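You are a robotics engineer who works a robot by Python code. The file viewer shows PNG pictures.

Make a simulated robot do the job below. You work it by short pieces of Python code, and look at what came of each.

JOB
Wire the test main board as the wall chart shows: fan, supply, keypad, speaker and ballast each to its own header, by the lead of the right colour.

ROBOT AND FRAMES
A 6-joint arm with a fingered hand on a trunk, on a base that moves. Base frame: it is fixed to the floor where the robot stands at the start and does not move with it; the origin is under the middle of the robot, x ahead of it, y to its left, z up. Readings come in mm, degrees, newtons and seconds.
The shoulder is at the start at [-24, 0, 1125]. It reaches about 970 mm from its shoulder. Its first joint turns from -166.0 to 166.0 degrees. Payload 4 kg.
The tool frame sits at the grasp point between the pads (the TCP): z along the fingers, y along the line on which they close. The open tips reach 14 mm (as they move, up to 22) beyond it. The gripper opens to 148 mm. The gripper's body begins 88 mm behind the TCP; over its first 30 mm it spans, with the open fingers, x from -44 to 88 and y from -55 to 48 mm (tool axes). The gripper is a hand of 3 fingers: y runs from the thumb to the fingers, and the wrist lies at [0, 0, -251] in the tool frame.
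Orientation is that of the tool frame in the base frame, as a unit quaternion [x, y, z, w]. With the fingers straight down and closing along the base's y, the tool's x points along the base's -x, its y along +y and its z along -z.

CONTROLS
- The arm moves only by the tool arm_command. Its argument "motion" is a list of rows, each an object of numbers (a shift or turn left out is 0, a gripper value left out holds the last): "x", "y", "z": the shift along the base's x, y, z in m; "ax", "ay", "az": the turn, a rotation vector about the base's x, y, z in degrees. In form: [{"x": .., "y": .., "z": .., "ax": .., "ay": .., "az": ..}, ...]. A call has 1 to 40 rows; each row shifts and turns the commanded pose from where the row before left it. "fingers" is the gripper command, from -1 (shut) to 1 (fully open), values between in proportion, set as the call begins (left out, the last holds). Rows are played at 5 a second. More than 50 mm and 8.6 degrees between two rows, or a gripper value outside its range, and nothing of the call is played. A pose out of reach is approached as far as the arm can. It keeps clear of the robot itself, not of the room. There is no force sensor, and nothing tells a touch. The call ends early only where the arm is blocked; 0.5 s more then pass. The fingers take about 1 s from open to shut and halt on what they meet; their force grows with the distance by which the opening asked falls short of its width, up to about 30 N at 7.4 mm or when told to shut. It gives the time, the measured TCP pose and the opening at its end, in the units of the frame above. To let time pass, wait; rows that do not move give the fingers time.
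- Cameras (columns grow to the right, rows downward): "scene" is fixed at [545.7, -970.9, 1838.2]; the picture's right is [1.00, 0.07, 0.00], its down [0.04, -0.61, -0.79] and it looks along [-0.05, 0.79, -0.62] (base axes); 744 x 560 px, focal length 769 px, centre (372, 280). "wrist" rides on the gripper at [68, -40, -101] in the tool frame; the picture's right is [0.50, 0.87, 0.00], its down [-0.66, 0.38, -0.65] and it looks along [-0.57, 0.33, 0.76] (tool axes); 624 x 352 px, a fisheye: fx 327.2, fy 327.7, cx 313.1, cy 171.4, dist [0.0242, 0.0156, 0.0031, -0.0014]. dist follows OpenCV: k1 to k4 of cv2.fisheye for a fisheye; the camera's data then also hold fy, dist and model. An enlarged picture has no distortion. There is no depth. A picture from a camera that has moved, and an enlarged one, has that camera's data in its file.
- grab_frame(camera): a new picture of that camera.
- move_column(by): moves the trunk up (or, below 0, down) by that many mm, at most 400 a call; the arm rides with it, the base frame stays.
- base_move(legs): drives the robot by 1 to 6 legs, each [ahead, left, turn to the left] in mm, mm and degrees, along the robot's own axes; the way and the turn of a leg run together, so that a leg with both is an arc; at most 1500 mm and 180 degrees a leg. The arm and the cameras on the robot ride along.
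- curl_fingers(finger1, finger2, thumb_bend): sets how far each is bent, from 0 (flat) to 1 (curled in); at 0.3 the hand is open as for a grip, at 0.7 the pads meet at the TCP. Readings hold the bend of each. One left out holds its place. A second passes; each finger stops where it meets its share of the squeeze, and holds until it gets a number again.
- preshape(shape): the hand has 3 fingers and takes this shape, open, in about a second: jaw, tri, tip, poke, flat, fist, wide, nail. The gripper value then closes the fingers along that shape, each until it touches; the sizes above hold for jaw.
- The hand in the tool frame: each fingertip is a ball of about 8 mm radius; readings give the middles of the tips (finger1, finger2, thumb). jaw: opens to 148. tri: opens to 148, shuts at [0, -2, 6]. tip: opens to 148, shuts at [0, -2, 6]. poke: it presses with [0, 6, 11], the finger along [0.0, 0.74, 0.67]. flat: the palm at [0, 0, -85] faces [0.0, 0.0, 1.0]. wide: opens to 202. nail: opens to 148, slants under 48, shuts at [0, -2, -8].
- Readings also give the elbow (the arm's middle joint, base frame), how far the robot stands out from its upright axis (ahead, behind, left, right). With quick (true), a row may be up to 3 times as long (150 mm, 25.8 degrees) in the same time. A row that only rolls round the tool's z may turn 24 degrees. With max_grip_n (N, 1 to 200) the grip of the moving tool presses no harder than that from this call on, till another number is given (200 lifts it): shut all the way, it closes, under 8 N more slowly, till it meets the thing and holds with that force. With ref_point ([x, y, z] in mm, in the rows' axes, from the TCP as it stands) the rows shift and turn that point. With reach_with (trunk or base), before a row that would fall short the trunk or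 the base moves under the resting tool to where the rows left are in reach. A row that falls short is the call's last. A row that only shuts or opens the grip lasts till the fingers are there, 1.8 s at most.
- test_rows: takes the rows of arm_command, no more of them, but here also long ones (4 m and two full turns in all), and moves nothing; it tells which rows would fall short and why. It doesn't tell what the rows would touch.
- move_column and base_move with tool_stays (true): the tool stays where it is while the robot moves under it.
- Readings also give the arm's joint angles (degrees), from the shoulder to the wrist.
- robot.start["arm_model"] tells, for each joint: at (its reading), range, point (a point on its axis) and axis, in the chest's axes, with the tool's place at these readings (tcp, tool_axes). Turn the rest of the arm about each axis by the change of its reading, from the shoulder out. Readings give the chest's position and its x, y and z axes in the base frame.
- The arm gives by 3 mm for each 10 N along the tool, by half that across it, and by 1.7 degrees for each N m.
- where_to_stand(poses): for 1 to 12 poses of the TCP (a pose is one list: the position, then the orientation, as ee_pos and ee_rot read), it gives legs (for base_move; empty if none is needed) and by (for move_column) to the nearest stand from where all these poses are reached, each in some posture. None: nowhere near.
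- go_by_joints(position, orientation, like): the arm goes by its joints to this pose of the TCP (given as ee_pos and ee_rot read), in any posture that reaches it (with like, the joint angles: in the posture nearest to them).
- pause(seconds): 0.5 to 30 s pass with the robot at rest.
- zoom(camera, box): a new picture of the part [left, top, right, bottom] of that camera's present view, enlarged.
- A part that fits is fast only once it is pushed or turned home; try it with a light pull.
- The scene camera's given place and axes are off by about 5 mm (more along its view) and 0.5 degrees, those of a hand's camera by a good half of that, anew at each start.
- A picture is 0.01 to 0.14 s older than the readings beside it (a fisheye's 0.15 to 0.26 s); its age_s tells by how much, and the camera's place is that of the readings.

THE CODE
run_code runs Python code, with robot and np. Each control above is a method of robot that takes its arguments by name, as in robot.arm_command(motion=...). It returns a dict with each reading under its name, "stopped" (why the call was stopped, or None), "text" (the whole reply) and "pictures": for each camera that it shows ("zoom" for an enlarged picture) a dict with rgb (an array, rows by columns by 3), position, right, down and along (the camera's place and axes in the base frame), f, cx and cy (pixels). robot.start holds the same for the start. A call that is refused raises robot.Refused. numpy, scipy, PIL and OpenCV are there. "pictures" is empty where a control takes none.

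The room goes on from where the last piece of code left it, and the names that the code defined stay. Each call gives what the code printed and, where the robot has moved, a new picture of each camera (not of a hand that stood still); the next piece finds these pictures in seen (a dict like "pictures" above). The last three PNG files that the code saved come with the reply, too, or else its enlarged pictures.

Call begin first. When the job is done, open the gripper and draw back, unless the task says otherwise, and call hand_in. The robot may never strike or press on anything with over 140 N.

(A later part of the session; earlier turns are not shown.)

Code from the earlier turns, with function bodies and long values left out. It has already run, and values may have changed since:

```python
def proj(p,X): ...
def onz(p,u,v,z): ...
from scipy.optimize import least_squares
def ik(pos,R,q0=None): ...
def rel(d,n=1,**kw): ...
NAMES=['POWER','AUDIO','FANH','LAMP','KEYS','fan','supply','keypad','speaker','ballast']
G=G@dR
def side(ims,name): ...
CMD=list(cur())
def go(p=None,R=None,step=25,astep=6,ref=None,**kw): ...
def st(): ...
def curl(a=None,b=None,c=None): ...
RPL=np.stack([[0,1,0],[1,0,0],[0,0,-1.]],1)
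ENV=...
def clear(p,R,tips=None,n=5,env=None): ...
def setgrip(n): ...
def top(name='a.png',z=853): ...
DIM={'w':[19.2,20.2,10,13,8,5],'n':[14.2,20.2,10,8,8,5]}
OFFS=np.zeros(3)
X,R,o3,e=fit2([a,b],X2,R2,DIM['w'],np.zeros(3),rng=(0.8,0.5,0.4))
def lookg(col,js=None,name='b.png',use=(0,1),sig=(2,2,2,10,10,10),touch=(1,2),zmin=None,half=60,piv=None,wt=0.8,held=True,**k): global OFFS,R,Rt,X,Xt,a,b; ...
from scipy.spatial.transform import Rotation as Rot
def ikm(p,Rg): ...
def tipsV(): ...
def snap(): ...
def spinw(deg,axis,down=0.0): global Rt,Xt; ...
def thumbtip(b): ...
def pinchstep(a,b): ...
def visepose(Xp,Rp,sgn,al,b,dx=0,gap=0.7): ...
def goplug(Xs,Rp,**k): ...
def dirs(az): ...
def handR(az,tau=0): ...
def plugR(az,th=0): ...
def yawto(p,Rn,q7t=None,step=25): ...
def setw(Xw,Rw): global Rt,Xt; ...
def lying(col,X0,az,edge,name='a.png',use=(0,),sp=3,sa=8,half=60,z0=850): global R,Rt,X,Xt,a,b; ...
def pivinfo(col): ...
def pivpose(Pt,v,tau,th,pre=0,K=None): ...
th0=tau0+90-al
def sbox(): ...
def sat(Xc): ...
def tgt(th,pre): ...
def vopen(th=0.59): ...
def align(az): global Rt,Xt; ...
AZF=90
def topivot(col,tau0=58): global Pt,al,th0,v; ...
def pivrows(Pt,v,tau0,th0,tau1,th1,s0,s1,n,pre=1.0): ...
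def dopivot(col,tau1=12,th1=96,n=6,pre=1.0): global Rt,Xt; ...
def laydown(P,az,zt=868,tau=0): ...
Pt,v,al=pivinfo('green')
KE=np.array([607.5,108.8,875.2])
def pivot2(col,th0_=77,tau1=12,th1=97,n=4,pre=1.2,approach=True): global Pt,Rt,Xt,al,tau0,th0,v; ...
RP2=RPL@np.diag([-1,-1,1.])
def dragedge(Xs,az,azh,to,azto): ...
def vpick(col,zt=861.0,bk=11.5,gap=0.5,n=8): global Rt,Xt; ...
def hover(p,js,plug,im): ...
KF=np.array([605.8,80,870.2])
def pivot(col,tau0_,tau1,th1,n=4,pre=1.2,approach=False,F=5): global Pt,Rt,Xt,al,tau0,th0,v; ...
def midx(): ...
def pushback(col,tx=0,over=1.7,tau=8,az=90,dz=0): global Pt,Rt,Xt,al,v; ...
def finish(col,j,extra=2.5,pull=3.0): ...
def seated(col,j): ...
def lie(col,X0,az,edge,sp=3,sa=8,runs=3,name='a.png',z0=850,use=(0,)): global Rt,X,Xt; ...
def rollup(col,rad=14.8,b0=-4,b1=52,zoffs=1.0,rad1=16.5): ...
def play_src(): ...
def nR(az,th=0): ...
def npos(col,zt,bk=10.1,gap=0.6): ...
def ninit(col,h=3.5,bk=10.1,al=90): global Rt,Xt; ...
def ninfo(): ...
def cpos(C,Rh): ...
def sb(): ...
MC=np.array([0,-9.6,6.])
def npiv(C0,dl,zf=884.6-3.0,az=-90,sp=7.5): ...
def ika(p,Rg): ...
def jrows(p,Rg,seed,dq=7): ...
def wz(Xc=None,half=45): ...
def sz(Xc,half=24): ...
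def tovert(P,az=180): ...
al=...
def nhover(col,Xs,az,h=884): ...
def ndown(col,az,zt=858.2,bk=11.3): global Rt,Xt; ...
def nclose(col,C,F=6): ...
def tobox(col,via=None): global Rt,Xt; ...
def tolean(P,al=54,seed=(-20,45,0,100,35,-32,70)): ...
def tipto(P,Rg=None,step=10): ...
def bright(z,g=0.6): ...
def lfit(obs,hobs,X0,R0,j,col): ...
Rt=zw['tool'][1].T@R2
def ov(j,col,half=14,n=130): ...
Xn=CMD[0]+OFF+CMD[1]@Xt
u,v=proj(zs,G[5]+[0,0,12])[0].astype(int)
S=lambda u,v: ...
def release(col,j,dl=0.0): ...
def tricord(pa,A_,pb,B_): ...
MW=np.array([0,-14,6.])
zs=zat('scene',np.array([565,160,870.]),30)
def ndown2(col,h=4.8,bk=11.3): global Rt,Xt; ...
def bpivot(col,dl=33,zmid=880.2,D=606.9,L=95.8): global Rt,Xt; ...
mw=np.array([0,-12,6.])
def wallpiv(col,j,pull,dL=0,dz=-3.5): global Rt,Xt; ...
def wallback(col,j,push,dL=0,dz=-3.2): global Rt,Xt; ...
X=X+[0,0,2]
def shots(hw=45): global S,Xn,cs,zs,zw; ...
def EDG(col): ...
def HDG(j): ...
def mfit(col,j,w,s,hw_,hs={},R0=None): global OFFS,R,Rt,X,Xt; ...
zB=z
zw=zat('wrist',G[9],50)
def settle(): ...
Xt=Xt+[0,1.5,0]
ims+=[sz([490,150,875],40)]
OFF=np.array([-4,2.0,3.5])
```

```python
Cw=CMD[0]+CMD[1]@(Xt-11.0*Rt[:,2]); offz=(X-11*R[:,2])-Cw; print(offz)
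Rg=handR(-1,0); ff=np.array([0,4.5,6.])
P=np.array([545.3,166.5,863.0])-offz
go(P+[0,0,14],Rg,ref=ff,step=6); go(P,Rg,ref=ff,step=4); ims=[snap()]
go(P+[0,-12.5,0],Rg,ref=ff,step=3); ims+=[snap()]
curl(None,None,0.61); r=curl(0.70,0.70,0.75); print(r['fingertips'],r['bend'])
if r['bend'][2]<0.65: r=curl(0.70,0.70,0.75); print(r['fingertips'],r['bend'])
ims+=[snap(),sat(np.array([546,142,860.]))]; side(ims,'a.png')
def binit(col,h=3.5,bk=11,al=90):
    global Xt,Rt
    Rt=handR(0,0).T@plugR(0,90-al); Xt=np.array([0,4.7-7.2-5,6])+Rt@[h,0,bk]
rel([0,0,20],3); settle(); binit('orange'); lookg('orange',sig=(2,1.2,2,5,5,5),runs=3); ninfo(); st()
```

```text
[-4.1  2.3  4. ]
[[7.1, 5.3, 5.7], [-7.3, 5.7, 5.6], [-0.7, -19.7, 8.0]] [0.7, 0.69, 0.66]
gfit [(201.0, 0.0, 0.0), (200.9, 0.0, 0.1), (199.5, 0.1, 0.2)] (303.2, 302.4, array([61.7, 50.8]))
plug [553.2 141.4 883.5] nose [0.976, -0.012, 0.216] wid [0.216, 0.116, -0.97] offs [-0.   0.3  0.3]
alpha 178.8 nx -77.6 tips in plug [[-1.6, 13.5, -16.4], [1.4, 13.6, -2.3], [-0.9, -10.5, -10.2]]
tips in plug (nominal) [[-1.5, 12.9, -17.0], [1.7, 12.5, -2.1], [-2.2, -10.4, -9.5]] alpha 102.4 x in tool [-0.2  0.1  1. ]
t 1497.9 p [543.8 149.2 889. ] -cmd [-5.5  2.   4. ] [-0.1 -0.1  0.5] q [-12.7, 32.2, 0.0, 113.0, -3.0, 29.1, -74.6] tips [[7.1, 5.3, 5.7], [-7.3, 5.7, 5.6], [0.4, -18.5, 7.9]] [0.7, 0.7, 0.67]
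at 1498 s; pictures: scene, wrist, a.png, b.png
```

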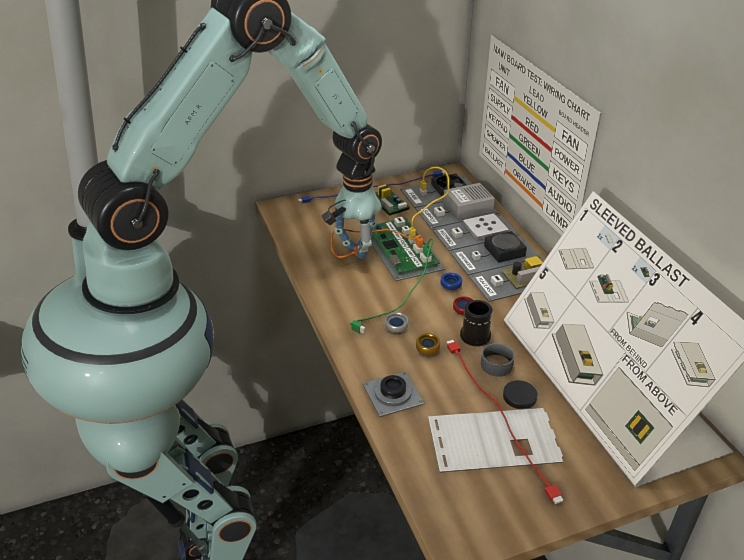

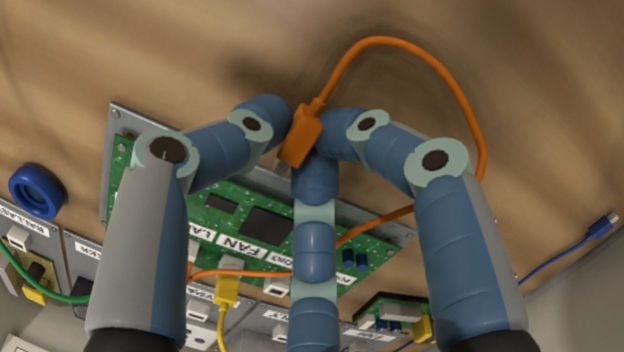

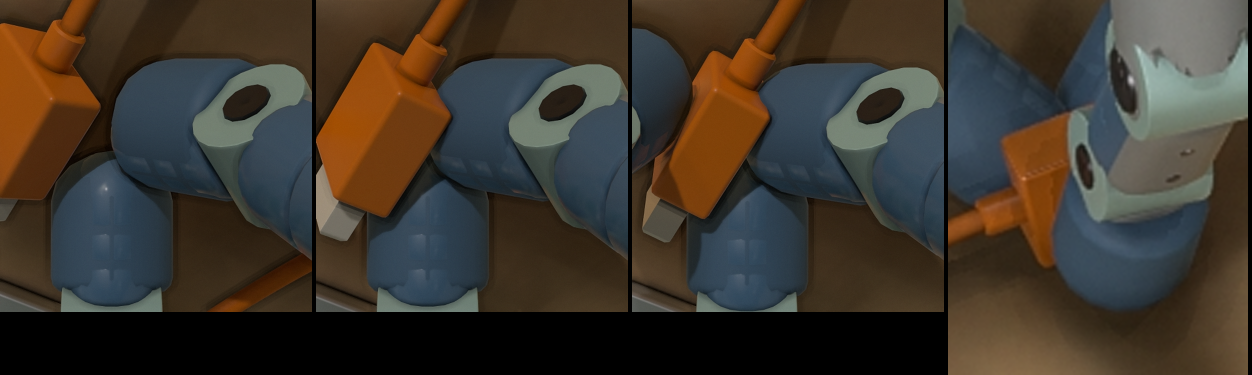

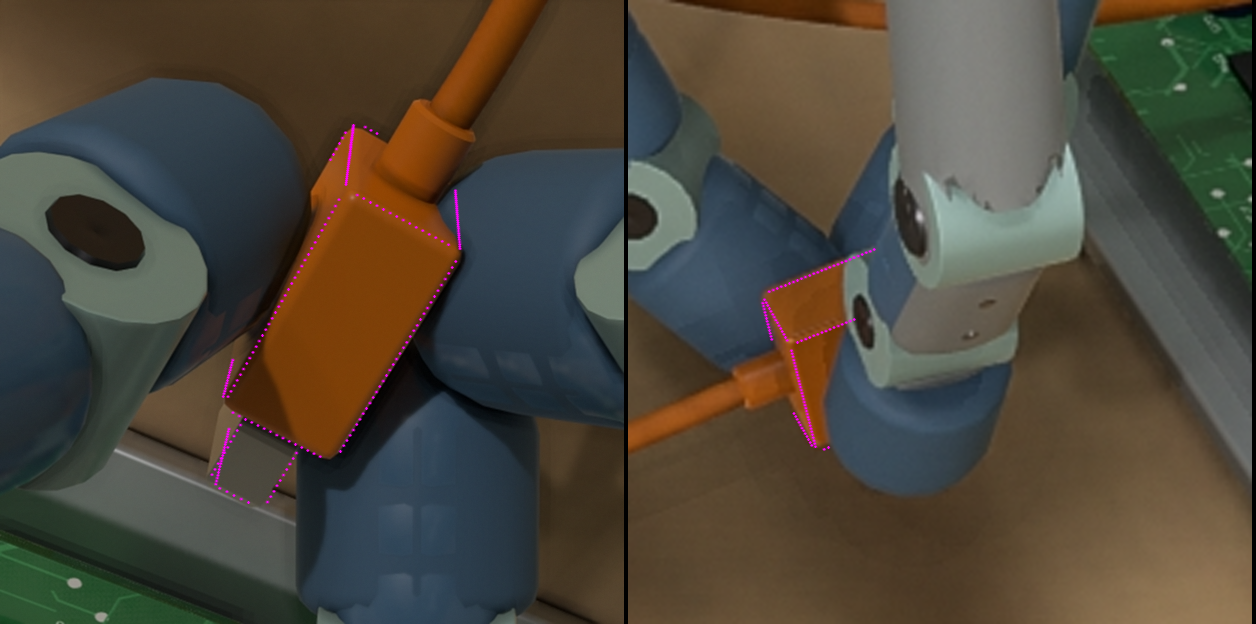

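```python
print(AZF,KF)
def ikall(p,Rg):
    out=[]
    for q5 in (-70,0,70):
      for q6 in (-50,50):
        for q7 in (-140,-40,60,150):
            q,ok=ik(np.array(p,float),Rg,np.array([-5,35,0,90,q5,q6,q7],float))
            if ok and abs(q[4])<125 and not any(np.abs(q-o).max()<2 for o in out): out.append(q)
    return [o.round().tolist() for o in out]
p1,R1=topivot('orange',69); print(th0,al)
for tau in (69,42): 
    p_,R_=pivpose(Pt,v,tau,88 if tau<50 else th0,0,KF-OFF); print(tau,ikall(p_,R_),clear(p_+OFF,R_,n=3))
mb=np.array([0,-7.5,6.])
for j in (9,7,8,6):
    Rg=handR(90,45); p=G[j]+[0,0,11]-Rg@mb; print(NAMES[j],ikall(p,Rg),clear(p,Rg,n=4))
```

```text
90 [605.8  80.  870.2]
[[-26.0, 63.0, 0.0, 82.0, -60.0, 85.0, -115.0]] [('f2.2', 'table', -3.7), ('f2.1', 'base', -2.7), ('f2.1', 'table', -2.3)]
[[-9.0, 37.0, 0.0, 102.0, -21.0, 39.0, -155.0]] [('f2.0', 'usb', 1.9), ('f3.0', 'usb', 3.5), ('f1.0', 'usb', 8.0)]
56.62299442745372 102.37700557254628
69 [[-26.0, 63.0, 0.0, 82.0, -59.0, 86.0, -116.0], [-26.0, 63.0, 0.0, 82.0, 121.0, -86.0, 64.0]] [('f2.2', 'table', -0.2), ('f2.1', 'table', 1.2), ('f2.1', 'base', 2.2)]
42 [[-21.0, 48.0, 0.0, 94.0, -48.0, 62.0, -125.0]] [('f2.0', 'usb', 3.3), ('f3.0', 'usb', 5.1), ('f2.1', 'usb', 8.4)]
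ballast [[-8.0, 70.0, 0.0, 45.0, -48.0, 74.0, -152.0]] [('f3.1', 'ballast', -6.3), ('f3.0', 'ballast', -1.5), ('f2.0', 'sballast', -1.1), ('f3.0', 'sballast', 1.4)]
keypad [] [('f2.0', 'skeypad', -1.1), ('f3.0', 'skeypad', 1.4), ('f2.1', 'plates', 8.0), ('f1.0', 'skeypad', 8.1)]
speaker [[-16.0, 76.0, 0.0, 32.0, -45.0, 84.0, -152.0]] [('f2.0', 'sspeaker', 0.6), ('f3.1', 'speaker', 2.2), ('f3.0', 'sspeaker', 2.5), ('f2.1', 'plates', 8.0)]
supply [] [('wr', 'wallL', -34.1), ('f3.1', 'supply', -8.6), ('f3.0', 'supply', -1.5), ('f2.0', 'ssupply', -1.1)]
at 1498 s; pictures: none, as the robot has not moved
```

```python
for zz in (874,878,882): print(onz(zB,580,222,zz),onz(zB,568,322,857))
print(onz(zB,600,310,876),onz(zB,590,430,857),onz(zB,665,178,876),onz(zB,418,292,857))
tau0=66; OFF=np.array([-4,2.3,3.8])
p1,R1=topivot('orange',tau0)
rel([0,0,45],3); go([555,90,945],handR(50,15),ref=mb,step=15,astep=7); go(p1+[-10,0,40],R1,step=15,astep=6); go(p1+[-3,0,10],R1,step=8); settle()
lookg('orange',sig=(1.5,1.2,1.5,4,4,4),runs=3); ninfo(); st(); side([sz([590,110,890],45)],'a.png')
```

```text
[841.7 -11.1 874. ] [835.4 -21.4 857. ]
[838.6 -15.7 878. ] [835.4 -21.4 857. ]
[835.4 -20.3 882. ] [835.4 -21.4 857. ]
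[829.  -41.3 876. ] [821.6 -54.9 857. ] [864.4  -6.1 876. ] [811.3  -1.3 857. ]
[[-25.0, 61.0, 0.0, 84.0, -59.0, 82.0, -116.0]] [('f2.1', 'base', -2.3), ('f2.2', 'table', -1.7), ('f2.1', 'table', -1.0)]
[[-9.0, 37.0, 0.0, 102.0, -21.0, 39.0, -155.0]] [('f2.0', 'usb', 1.7), ('f3.0', 'usb', 3.4), ('f1.0', 'usb', 7.9)]
gfit [(247.1, 0.0, 0.0), (246.4, 0.6, 3.0), (245.9, 0.6, 2.8)] (445.1, 421.3, array([66.6, 55.4]))
plug [600.8  64.8 883.4] nose [0.01, 0.59, -0.807] wid [-0.184, -0.792, -0.582] offs [-0.3  0.1 -0. ]
alpha 175.0 nx -77.9 tips in plug [[-0.3, 12.9, -16.3], [2.7, 13.0, -2.2], [-1.2, -11.1, -9.8]]
tips in plug (nominal) [[-0.2, 12.2, -16.8], [2.9, 11.9, -2.0], [-2.5, -10.8, -9.1]] alpha 102.0 x in tool [-0.2  0.2  1. ]
t 1505.5 p [594.   66.2 893.9] -cmd [-4.7  3.4  4. ] [0.1 0.4 0.4] q [-25.7, 58.9, 0.0, 86.6, -58.3, 82.1, -115.9] tips [[7.1, 5.3, 5.7], [-7.3, 5.7, 5.6], [0.4, -18.5, 7.9]] [0.7, 0.7, 0.67]
at 1506 s; pictures: scene, wrist, b.png, a.png
```

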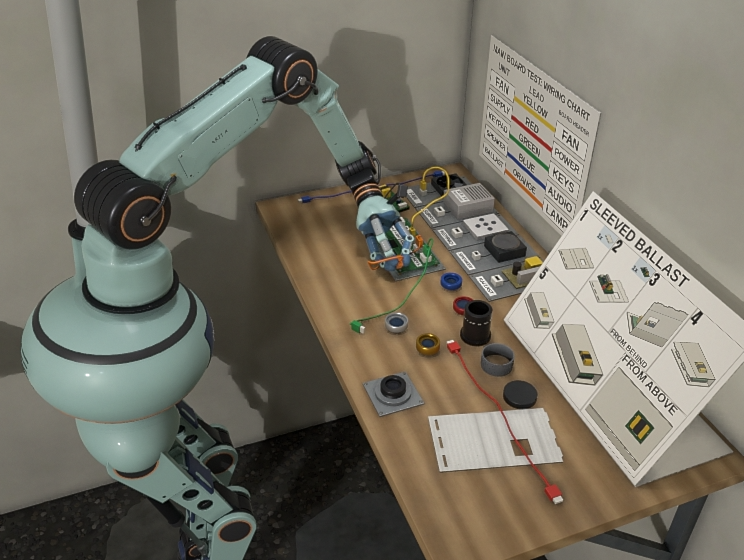

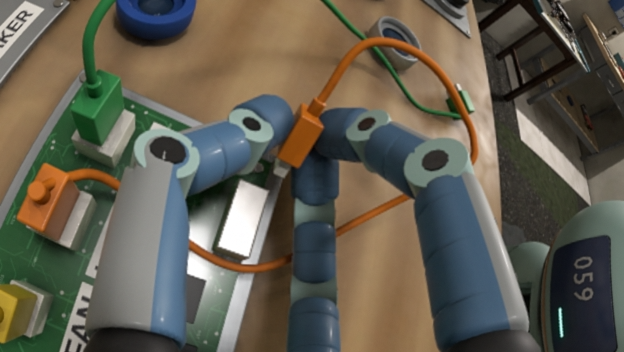

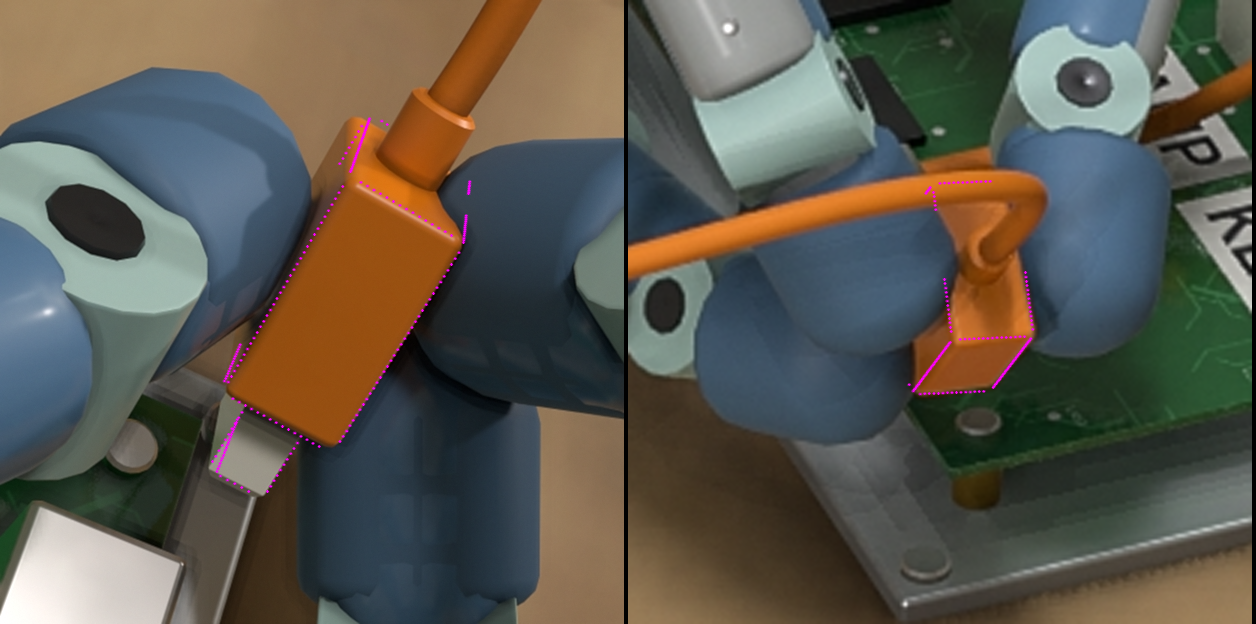

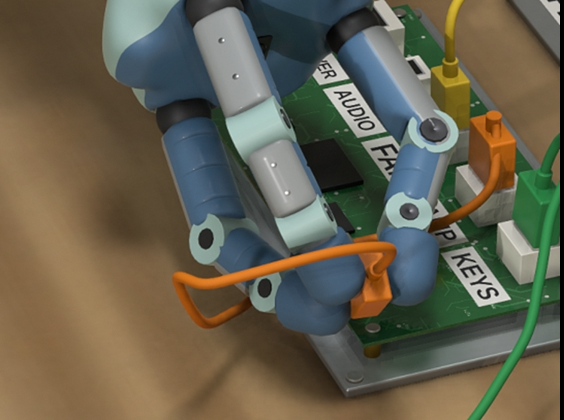

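```python
print(KF,KE,OFF,OFFS,ENV)
settle(); st(); side([sbox(),snap()],'a.png')
```

```text
[605.8  80.  870.2] [607.5 108.8 875.2] [-4.   2.3  3.8] [-0.3  0.1 -0. ] {'table': (386, 930, -560, 462, 850), 'pcb': (600, 698, 60, 250, 863), 'usb': (600.3, 613.3, 79, 108, 875.2), 'caps': (615, 632, 210, 240, 875), 'plates': (742, 915, -78, 390, 853), 'supply': (813, 902, 213, 287, 889), 'speaker': (823, 892, 30, 92, 885), 'keypad': (817, 902, 118, 192, 865), 'fan': (823, 890, 312, 378, 874), 'ballast': (813, 900, -62, -4, 885), 'bring': (666, 714, -14, 34, 866), 'rring': (660, 708, -100, -52, 866), 'tube': (640, 698, -190, -132, 928), 'silver': (514, 562, -100, -52, 866), 'gold': (546, 596, -178, -128, 868), 'mount': (420, 505, -288, -200, 885), 'wallL': (0, 1000, 462, 600, 3000), 'wallB': (930, 1100, -600, 600, 3000), 'sign': (742, 930, -560, -135, 1130), 'sfan': (776.4, 789.4, 336.4, 351.4, 867.8), 'ssupply': (774, 792, np.float64(239.34959233804636), np.float64(259.34959233804636), 868), 'skeypad': (774, 792, np.float64(145.07017414431294), np.float64(165.07017414431294), 868), 'sspeaker': (776.2, 789.2, 53.5, 68.5, 867.8), 'sballast': (774, 792, np.float64(-43.20323292462964), np.float64(-23.20323292462964), 868), 'lpcb': (660, 729, 285, 392, 857), 'ltraf': (670, 710, 350, 388, 886), 'lblock': (670, 686, 295, 337, 870), 'h0': (np.float64(663.6135884074913), np.float64(681.6135884074913), np.float64(217.20216921701572), np.float64(237.20216921701572), 877.4), 'h1': (np.float64(666.0015833092345), np.float64(679.0015833092345), np.float64(183.61255355709523), np.float64(198.61255355709523), 877.4), 'h2': (np.float64(665.990413217846), np.float64(678.990413217846), np.float64(147.50426004939402), np.float64(162.50426004939402), 877.4), 'h3': (np.float64(663.6106252953341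), np.float64(681.6106252953341), np.float64(108.86083113317869), np.float64(128.8608311331787), 877.4), 'h4': (np.float64(663.6149024948893), np.float64(681.6149024948893), np.float64(72.82547418560408), np.float64(92.82547418560408), 877.4), 'base': (588, 708, 50, 260, 853), 'p3': (np.float64(667.6106252953341), np.float64(677.6106252953341), np.float64(109.2608311331787), np.float64(128.4608311331787), 898), 'p4': (np.float64(667.6149024948893), np.float64(677.6149024948893), np.float64(73.22547418560409), np.float64(92.42547418560407), 898), 'p2': (667.5, 677.5, 147.9, 162.1, 898), 'lc1': (700.5, 712.5, 329, 341, 870), 'lc2': (703, 715, 313, 325, 870), 'lwh': (701, 724, 297, 309, 865), 'p5': (np.float64(777.8792741142018), np.float64(787.8792741142018), np.float64(336.8139468754873), np.float64(351.01394687548736), np.float64(888.8284687270323))}
t 1506.0 p [594.   66.2 894. ] -cmd [-4.7  3.4  4.1] [0.1 0.4 0.4] q [-25.7, 58.9, 0.0, 86.6, -58.3, 82.1, -115.9] tips [[7.1, 5.3, 5.7], [-7.3, 5.7, 5.6], [0.4, -18.5, 7.9]] [0.7, 0.7, 0.67]
at 1506 s; pictures: scene, wrist, a.png
```

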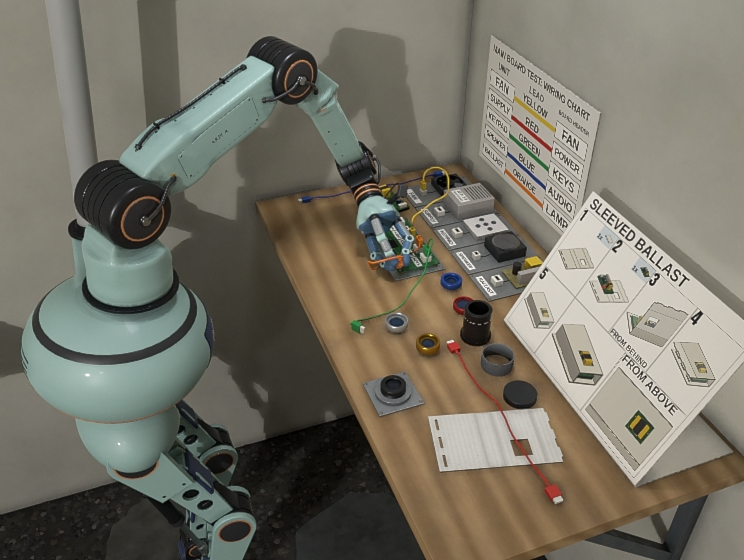

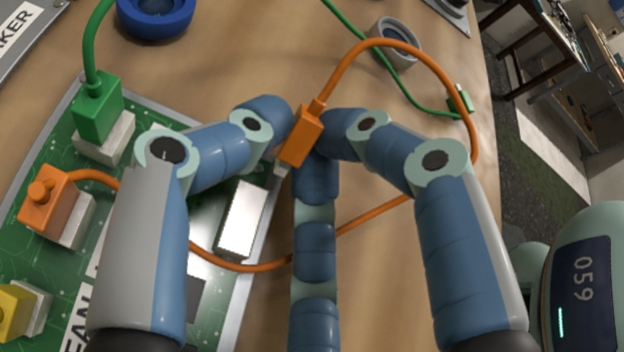

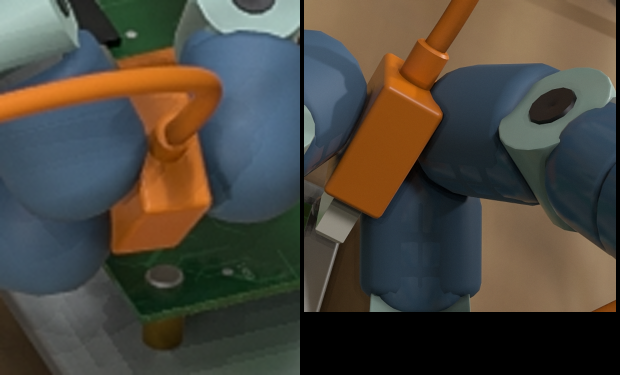

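```python
print(Xt,Rt,pivinfo('orange'),midx(),RPL,RP2,MC,MW,mw,mb)
```

```text
[-9.2 -7.6  5. ] [[-0.2  0.  -1. ]
 [ 0.2  1.  -0. ]
 [ 1.  -0.2 -0.2]] (array([ 0.6, -7.6,  5.9]), array([-5.3,  0. , 17.8]), np.float64(102.02479414071557)) [-0.   0.9 -9.5] [[ 0.  1.  0.]
 [ 1.  0.  0.]
 [ 0.  0. -1.]] [[ 0. -1.  0.]
 [-1.  0.  0.]
 [ 0.  0. -1.]] [ 0.  -9.6  6. ] [  0. -14.   6.] [  0. -12.   6.] [ 0.  -7.5  6. ]
at 1506 s; pictures: none, as the robot has not moved
```

```python
pivot('orange',66,42,88,F=6); print(midx())
```

```text
gfit [(191.8, 0.0, 0.0), (191.7, 1.9, 4.5), (191.5, 2.8, 6.5)] (303.7, 280.4, array([44.9, 68.2]))
plug [603.6  65.7 892.9] nose [-0.026, -0.01, -1.0] wid [0.01, -1.0, 0.009] offs [-0.3  0.2  0.1]
alpha -1.4 nx -41.4 tips in plug [[-0.3, 11.7, -14.8], [-10.3, 11.4, -5.8], [-4.7, -8.0, -9.8]]
[-0.2 -7.4  6.9] [-1.8  0.  17.8] 41.3795729957968
t 1510.7 p [597.3  75.2 908. ] -cmd [-3.9  2.9  4.1] [0.1 0.4 0.7] q [-21.0, 45.0, 0.0, 95.5, -47.7, 62.1, -126.2] tips [[6.6, 4.2, 5.8], [-6.9, 4.0, 6.0], [-0.3, -15.4, 7.0]] [0.7, 0.7, 0.67]
[ -5.    1.8 -10. ]
at 1511 s; pictures: scene, wrist, a.png, b.png
```

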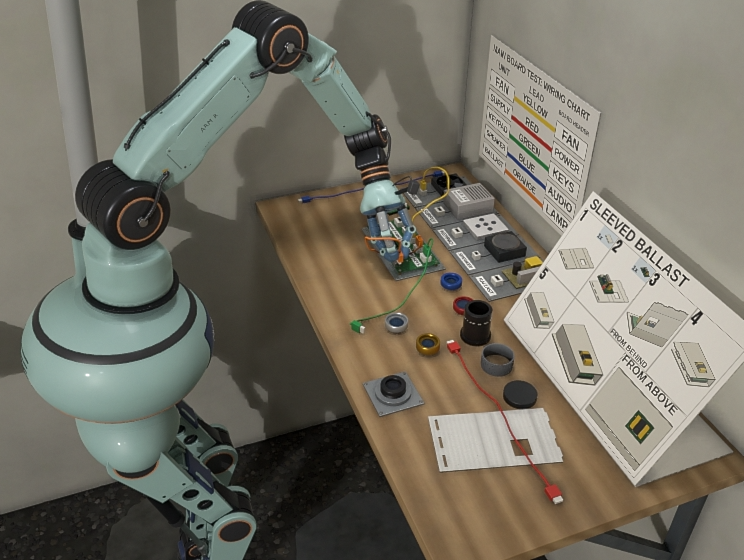

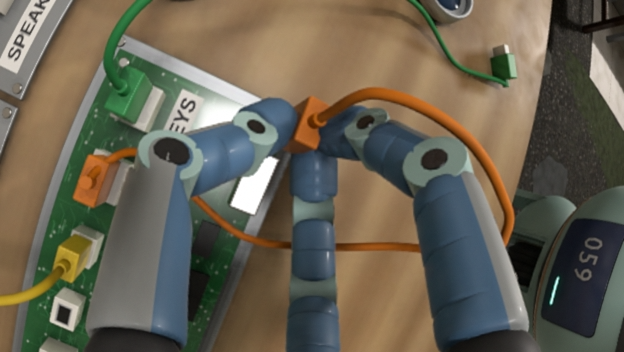

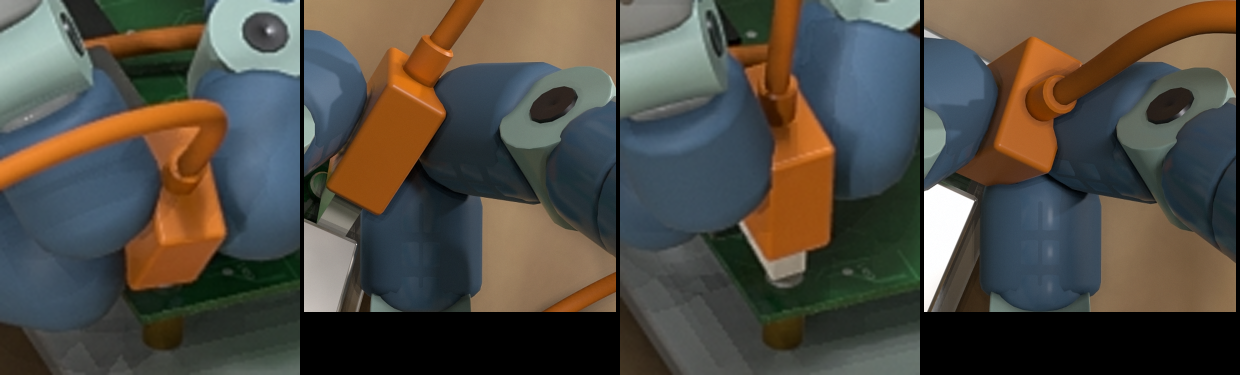

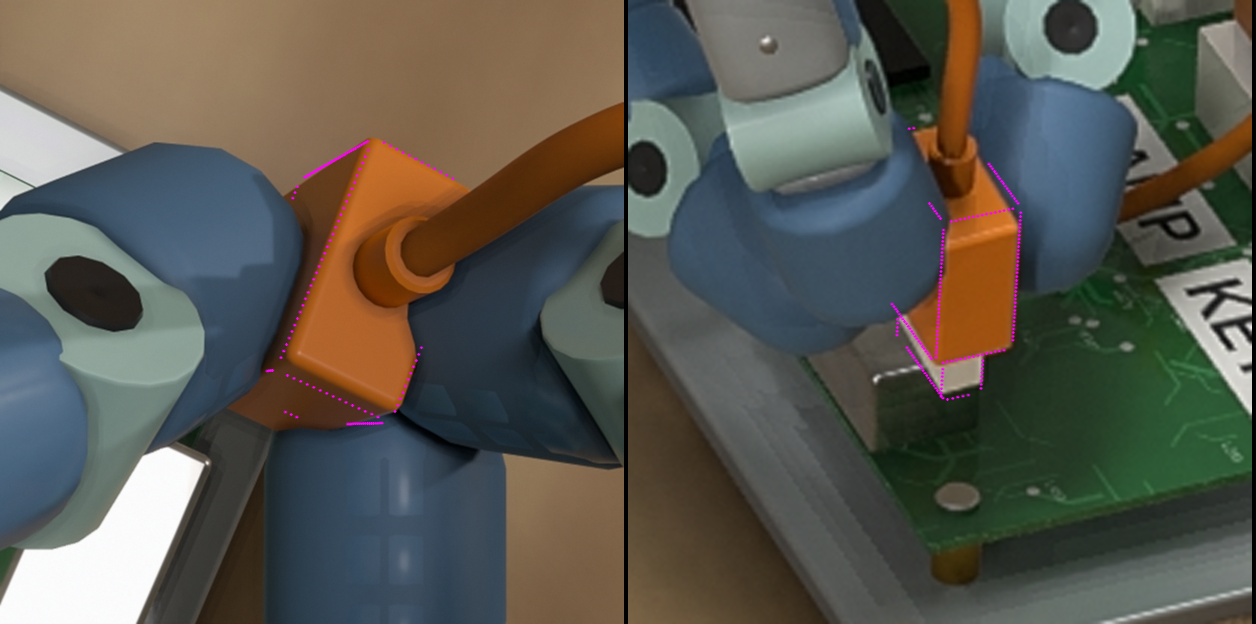

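```python
m=midx(); Pt=Xt+Rt@[m[0],0,m[2]]; al=pivinfo('orange')[2]
for tau in (8,12,16):
    th=tau+90-al; Rp=plugR(90,th); Rh=handR(90,tau)
    p=KE-OFF-Rp[:,0]*9.6-Rh@Pt
    print(tau,th,ikm(p,Rh),clear(p+OFF,Rh,n=5))
```

```text
8 56.6204270042032 [[-11.0, 39.0, 0.0, 100.0, -15.0, 38.0, -157.0]] [('f1.0', 'usb', -0.0), ('f3.0', 'usb', 1.7), ('f2.0', 'usb', 8.3), ('f3.0', 'pcb', 8.5), ('f2.0', 'pcb', 9.0)]
12 60.6204270042032 [[-13.0, 39.0, 0.0, 99.0, -21.0, 40.0, -151.0]] [('f1.0', 'usb', 0.0), ('f3.0', 'usb', 1.8), ('f3.0', 'pcb', 7.9), ('f2.0', 'pcb', 8.0), ('f2.0', 'usb', 8.3)]
16 64.62042700420321 [[-15.0, 40.0, 0.0, 98.0, -26.0, 43.0, -145.0]] [('f1.0', 'usb', 0.1), ('f3.0', 'usb', 1.8), ('f2.0', 'pcb', 6.9), ('f3.0', 'pcb', 7.3), ('f2.0', 'usb', 8.3)]
at 1511 s; pictures: none, as the robot has not moved
```

```python
pushback('orange',tx=0,over=1.5,tau=10,dz=0.5)
settle(); lookg('orange',sig=(2.5,1.2,2,4,7,4),runs=3); print(pivinfo('orange'),midx()); st()
```

```text
th 58.6204270042032 Tx -5.031899937905224 [[-13.0, 39.0, 0.0, 100.0, -18.0, 39.0, -154.0]] [('f1.0', 'usb', 0.3), ('f3.0', 'usb', 1.7), ('f2.0', 'usb', 8.1)]
gfit [(164.7, 0.0, 0.0), (163.8, 0.2, 0.3), (163.7, 0.2, 0.6)] (252.9, 246.8, array([57.7, 33.3]))
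plug [606.3 130.9 896.5] nose [0.036, 0.792, -0.61] wid [-0.033, -0.609, -0.793] offs [-0.  -0.1 -0.2]
alpha 5.4 nx -62.3 tips in plug [[5.1, 9.1, -15.8], [-3.1, 10.3, -3.3], [0.8, -6.9, -9.9]]
(array([ 0.6, -7.1,  6.7]), array([-7.3,  0. , 17.9]), np.float64(62.36113503563931)) [ 0.9  1.4 -9.7]
t 1518.1 p [598.9 125.1 908.3] -cmd [-5.2  3.8  3.4] [0.1 0.  0.6] q [-13.3, 36.0, 0.0, 100.6, -17.0, 41.3, -154.5] tips [[7.3, 2.4, 7.6], [-7.6, 2.8, 6.1], [1.0, -14.0, 6.8]] [0.7, 0.7, 0.68]
at 1518 s; pictures: scene, wrist, a.png, b.png
```

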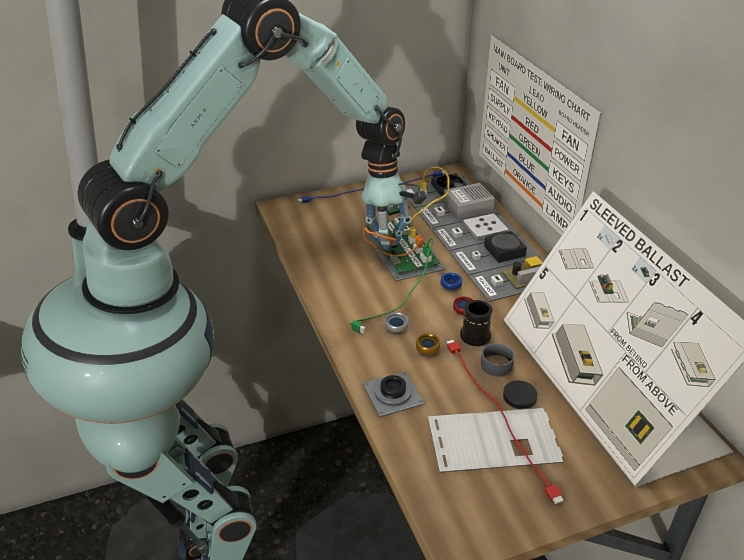

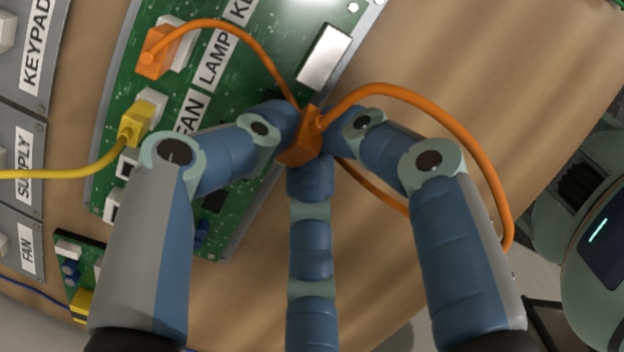

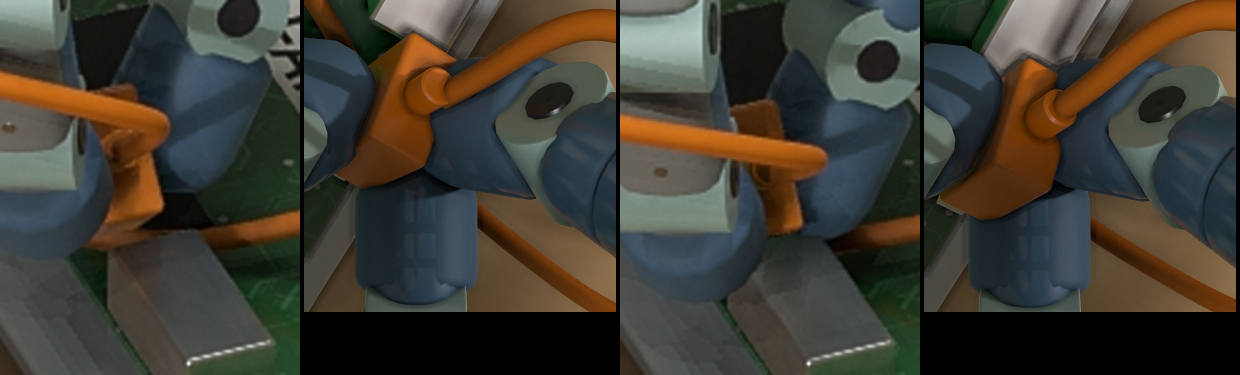

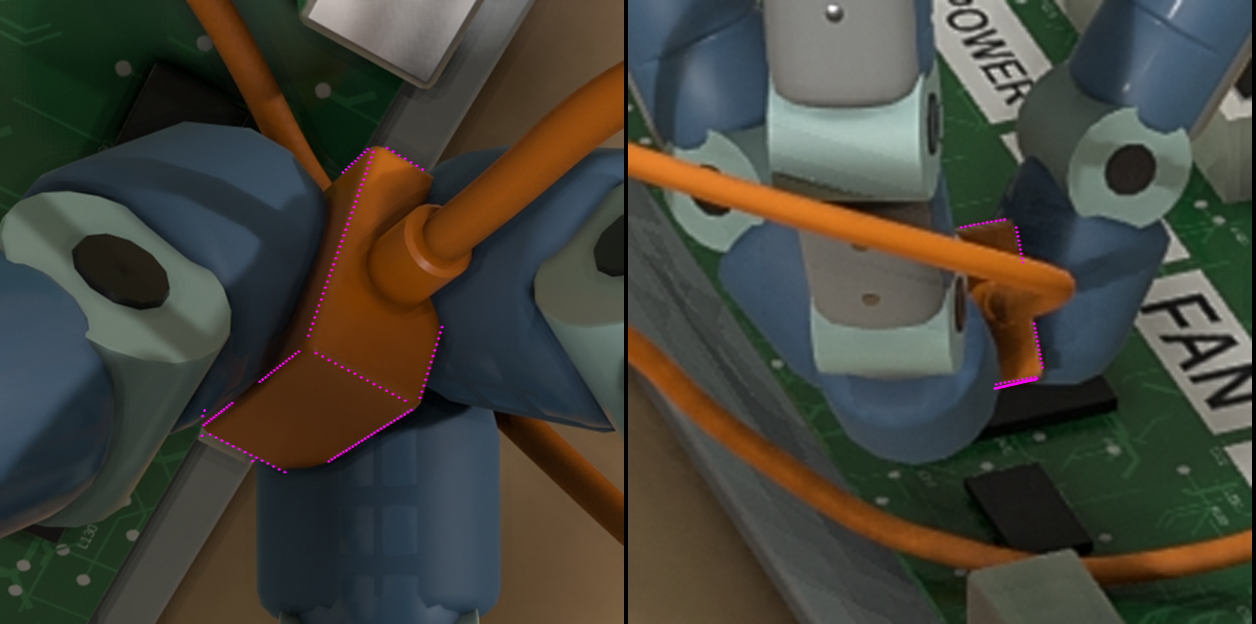

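```python
ENV['ballast']=(821,900,-62,-46,885); ENV['bcap']=(828,842,-28,-14,882); ENV['bpcb']=(811,905,-66,2,857); ENV['bmid']=(845,900,-62,-4,885)
for al_ in (62,55,48,42):
    Rh=handR(90,al_); p=G[9]+[0,0,10]-Rh@mb
    print(al_,ikall(p,Rh),clear(p,Rh,n=5))
Pt,v,al=pivinfo('orange'); 
for t0 in (36,42):
    p1,R1=pivpose(Pt,v,t0,t0+90-al,-5,KF-OFF); print(t0,p1,ikm(p1,R1),clear(p1+OFF,R1,n=3))
```

```text
62 [[-12.0, 81.0, 0.0, 33.0, -61.0, 86.0, -149.0], [-12.0, 81.0, 0.0, 33.0, 119.0, -86.0, 31.0]] [('f2.0', 'sballast', -5.1), ('f2.1', 'plates', -1.3), ('f2.2', 'plates', 0.0), ('f2.1', 'table', 1.7), ('f3.0', 'sballast', 1.8)]
55 [[-11.0, 76.0, 0.0, 39.0, -56.0, 81.0, -149.0], [-11.0, 76.0, 0.0, 39.0, 124.0, -81.0, 31.0]] [('f2.0', 'sballast', -4.7), ('f2.1', 'plates', 1.6), ('f3.0', 'sballast', 1.7), ('f2.1', 'table', 4.6), ('f2.0', 'plates', 5.1)]
48 [[-9.0, 72.0, 0.0, 44.0, -50.0, 76.0, -151.0]] [('f2.0', 'sballast', -4.1), ('f3.0', 'sballast', 1.5), ('f2.1', 'plates', 4.7), ('f1.0', 'sballast', 5.7), ('f2.0', 'plates', 7.4)]
42 [[-8.0, 69.0, 0.0, 46.0, -45.0, 72.0, -153.0]] [('f2.0', 'sballast', -3.6), ('f3.0', 'sballast', 1.4), ('f1.0', 'sballast', 5.1), ('f2.1', 'plates', 7.4), ('f2.0', 'plates', 9.4)]
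36 [602.7  62.6 884.2] [[-18.0, 45.0, 0.0, 96.0, -46.0, 55.0, -128.0]] [('f2.0', 'usb', 0.2), ('f2.1', 'usb', 3.8), ('f2.0', 'pcb', 7.7)]
42 [602.7  64.5 885.2] [[-20.0, 48.0, 0.0, 94.0, -49.0, 61.0, -125.0]] [('f2.0', 'usb', -0.1), ('f2.1', 'usb', 3.5), ('f2.0', 'pcb', 8.2)]
at 1518 s; pictures: none, as the robot has not moved
```

```python
rel([0,0,6]); pivot('orange',40,40,84,n=3,approach=True,F=6); settle(); lookg('orange',sig=(1.5,1.2,1.5,4,5,4),runs=2); print(pivinfo('orange'),midx())
```

```text
gfit [(126.3, 0.0, 0.0), (125.9, 0.4, 1.4), (125.6, 0.4, 0.5)] (189.2, 177.2, array([25.1, 48.5]))
plug [603.4  64.  895.5] nose [-0.028, -0.095, -0.995] wid [-0.129, -0.987, 0.098] offs [-0.4  0.4  0.2]
alpha -1.7 nx -34.6 tips in plug [[5.9, 8.3, -10.8], [-7.5, 9.9, -3.4], [-2.3, -7.6, -8.1]]
[ 0.2 -6.5  6.1] [-4.2  0.  16.1] 34.57136270342069
t 1525.1 p [597.7  71.5 907.8] -cmd [-4.   2.   3.6] [0.  0.2 0.5] q [-20.0, 44.0, 0.0, 96.3, -46.7, 60.3, -127.1] tips [[7.7, 2.8, 7.6], [-7.6, 2.8, 6.1], [1.0, -14.0, 6.8]] [0.7, 0.7, 0.68]
gfit [(125.4, 0.0, 0.0), (120.1, 0.4, 1.5)] (180.4, 174.6, array([25. , 48.5]))
plug [603.4  63.5 895.7] nose [-0.029, -0.121, -0.992] wid [-0.155, -0.98, 0.124] offs [-0.3  0.3  0.1]
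alpha -1.8 nx -33.0 tips in plug [[5.8, 7.9, -10.4], [-7.7, 10.0, -3.3], [-2.9, -7.7, -7.8]]
(array([ 0.1, -6.4,  6. ]), array([-3.6,  0. , 15.8]), np.float64(33.05063789686766)) [-1.9  0.6 -7.3]
at 1526 s; pictures: scene, wrist, a.png, b.png
```

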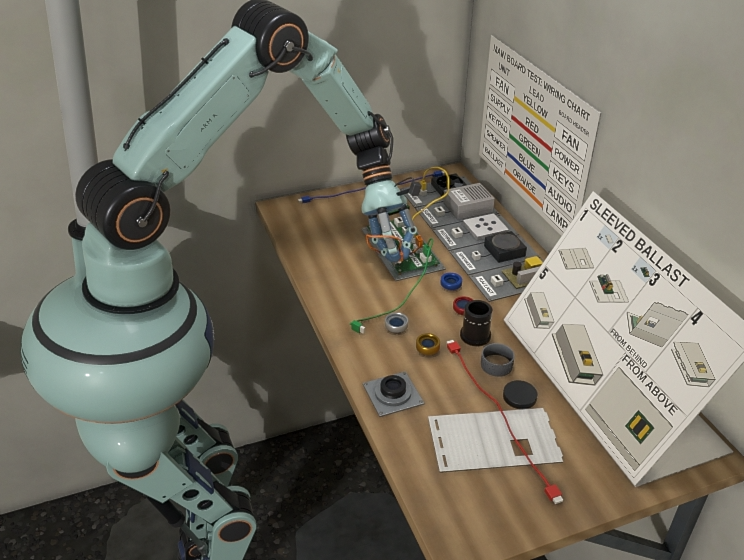

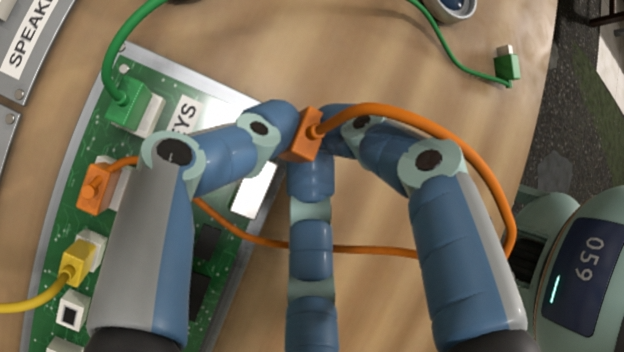

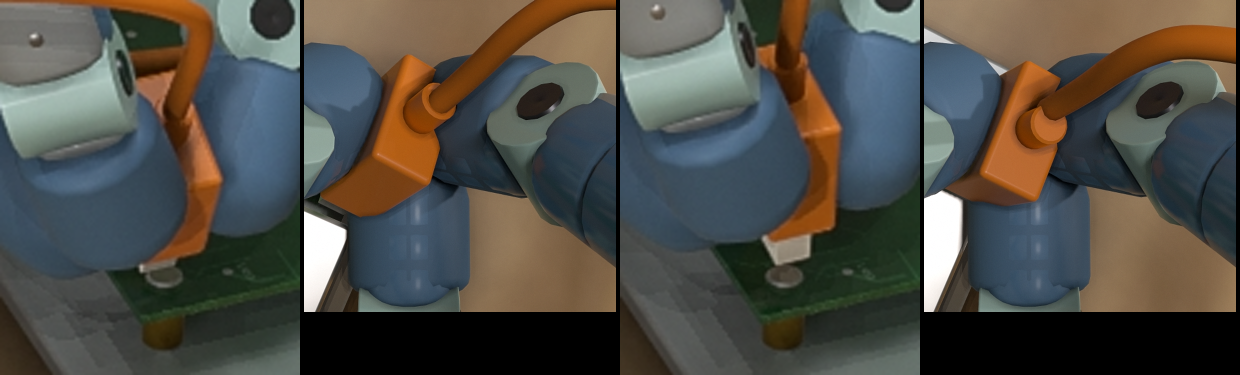

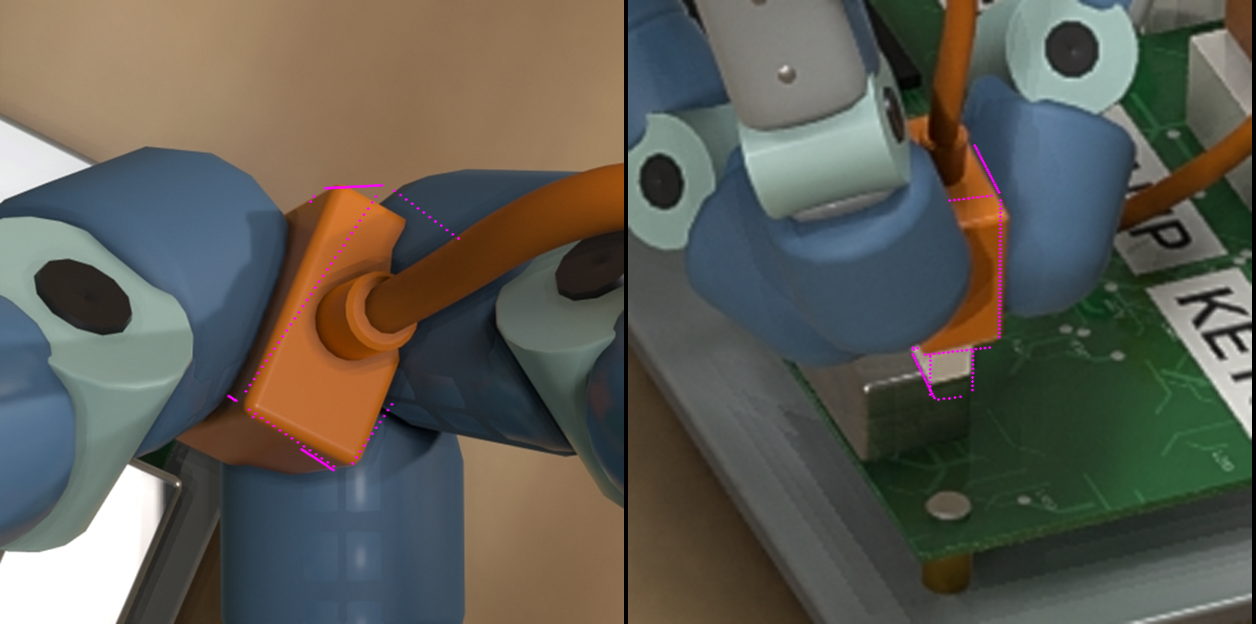

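```python
print(DIM)
shots(40)
```

```text
{'w': [19.2, 20.2, 10, 13, 8, 5], 'n': [14.2, 20.2, 10, 8, 8, 5]}
at 1526 s; pictures: a.png, b.png
```

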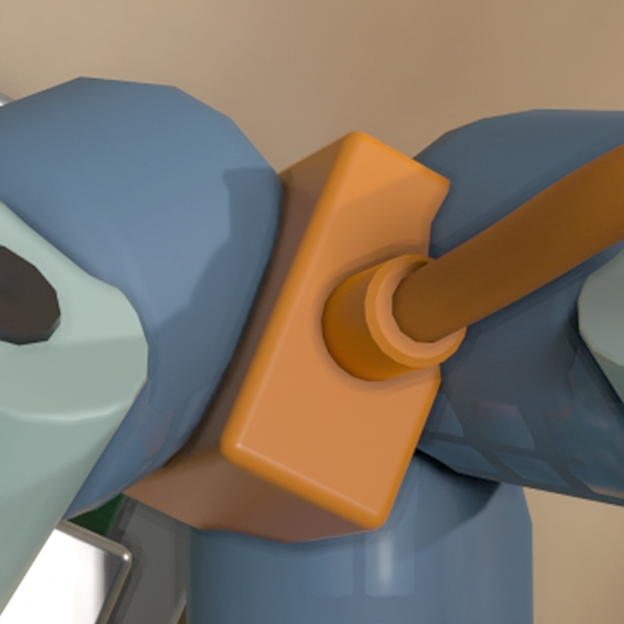

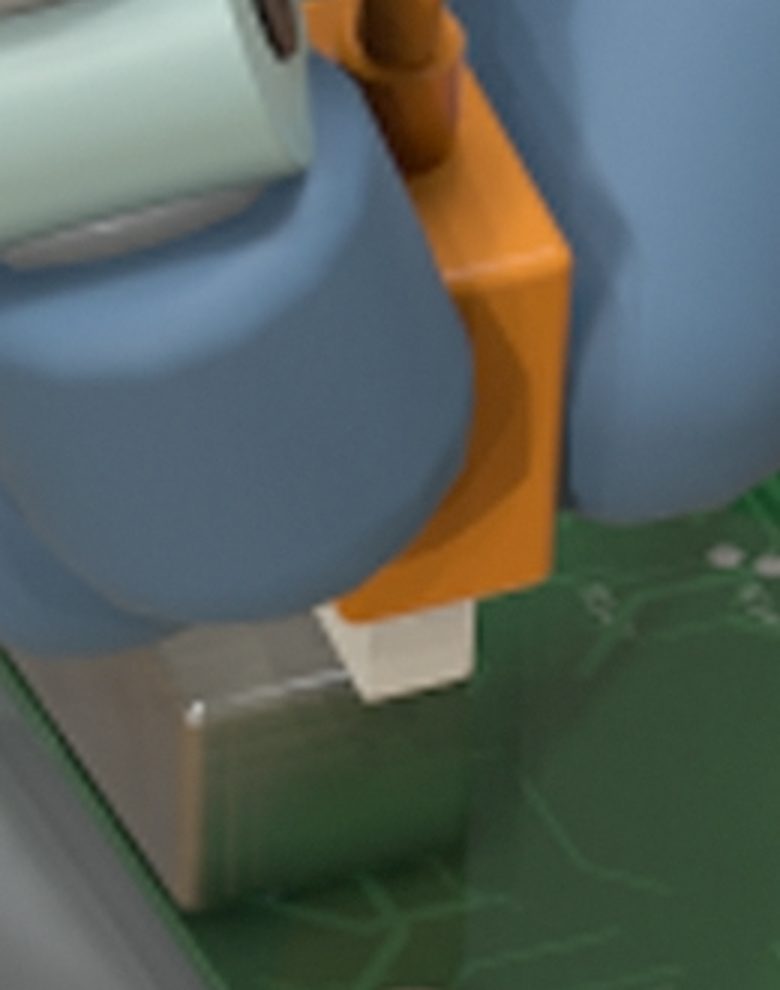

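```python
def pfit(col,wp,sp,R0):
    global Xt,Rt,X,R
    def f(v):
        X2=Xn+v[:3]; R2=Rot.from_rotvec(np.radians(v[3:6])).as_matrix()@R0; r_=[]
        for P,u in wp:
            A_=X2+R2@np.array(P,float)-v[6:9]; sc=zw['f']/((A_-zw['position'])@zw['along']); r_+=list((proj(zw,A_)[0]-u)/sc/0.25)
        for P,u in sp:
            A_=X2+R2@np.array(P,float)-v[9:12]; sc=zs['f']/((A_-zs['position'])@zs['along']); r_+=list((proj(zs,A_)[0]-S(*u))/sc/0.3)
        return np.r_[r_,v[:3]/5,v[3:6]/15,v[6:9]/1.0,v[9:12]/0.4]
    s=least_squares(f,np.zeros(12)); v=s.x; X=Xn+v[:3]; R=Rot.from_rotvec(np.radians(v[3:6])).as_matrix()@R0
    print('res',s.fun[:-12].round(1),'cam',v[6:].round(1)); Xt=(X-v[6:9]-zw['tool'][0])@zw['tool'][1]; Rt=zw['tool'][1].T@R
    print('X',X,'nose',R[:,2].round(3),'x',R[:,0].round(3)); print('tips',((tipsV()-Xt)@Rt).round(1).tolist(),'alpha',pivinfo(col)[2])
pfit('orange',[([9.4,-4.8,-20.1],(355,135)),([9.4,4.8,-20.1],(450,182)),([-9.4,-4.8,-20.1],(226,452)),([-9.4,4.8,-20.1],(378,527)),([-9.5,-4.9,-0.2],(125,493))],
 [([9.4,-4.8,-20],(570,262)),([9.4,-4.8,-0.2],(548,578)),([9.4,4.8,-0.2],(345,620)),([6.5,2.5,8],(370,702)),([6.5,-2.5,8],(470,676))],RP2)
```

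```text
res [-5.6 -2.1  7.4  3.  -0.1  0.9  2.1 -1.6 -3.8  0.3  1.5 -2.   0.5 -0.6  1.   2.1 -1.6  1.1 -1.1  0.3] cam [-0.3  1.8  2.3  0.  -0.3 -0.4]
X [604.7  70.  893.1] nose [ 0.   0.2 -1. ] x [ 0.1 -1.  -0.2]
tips [[4.6, 10.0, -17.3], [-6.6, 9.6, -6.8], [0.6, -7.0, -12.3]] alpha 48.87462564502716
at 1526 s; pictures: none, as the robot has not moved
```

```python
pfit('orange',[([9.4,-4.8,-20.1],(355,135)),([-9.4,-4.8,-20.1],(226,452)),([-9.4,4.8,-20.1],(378,527)),([-9.5,-4.9,-0.2],(125,493))],
 [([9.4,-4.8,-20],(570,262)),([9.4,-4.8,-0.2],(548,578)),([9.4,4.8,-0.2],(345,620)),([6.5,2.5,8],(370,702)),([6.5,-2.5,8],(470,676))],RP2)
lookg('orange',sig=(0.7,0.7,0.7,2,2,2),runs=1)
```

```text
res [ 0.7 -0.8  0.2  0.4  1.9  1.  -2.9 -0.4  2.  -1.7  0.5  0.2 -0.   0.9 -1.8  0.4 -0.7  0.7] cam [ 0.4  0.9  1.6 -0.1 -0.2 -0.2]
X [604.8  69.3 893.9] nose [ 0.   0.1 -1. ] x [-0.  -1.  -0.1]
tips [[6.0, 9.1, -15.6], [-5.3, 9.6, -5.1], [0.6, -7.5, -10.7]] alpha 48.474086916239884
gfit [(142.0, 0.0, 0.0)] (149.9, 126.8, array([54.5, 49.9]))
plug [605.   68.3 893.7] nose [0.009, 0.127, -0.992] wid [-0.033, -0.991, -0.127] offs [-0.8  0.6  0.3]
alpha 1.3 nx -47.3 tips in plug [[6.5, 9.8, -14.0], [-4.9, 10.4, -3.8], [0.8, -6.7, -9.4]]
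at 1526 s; pictures: b.png
```

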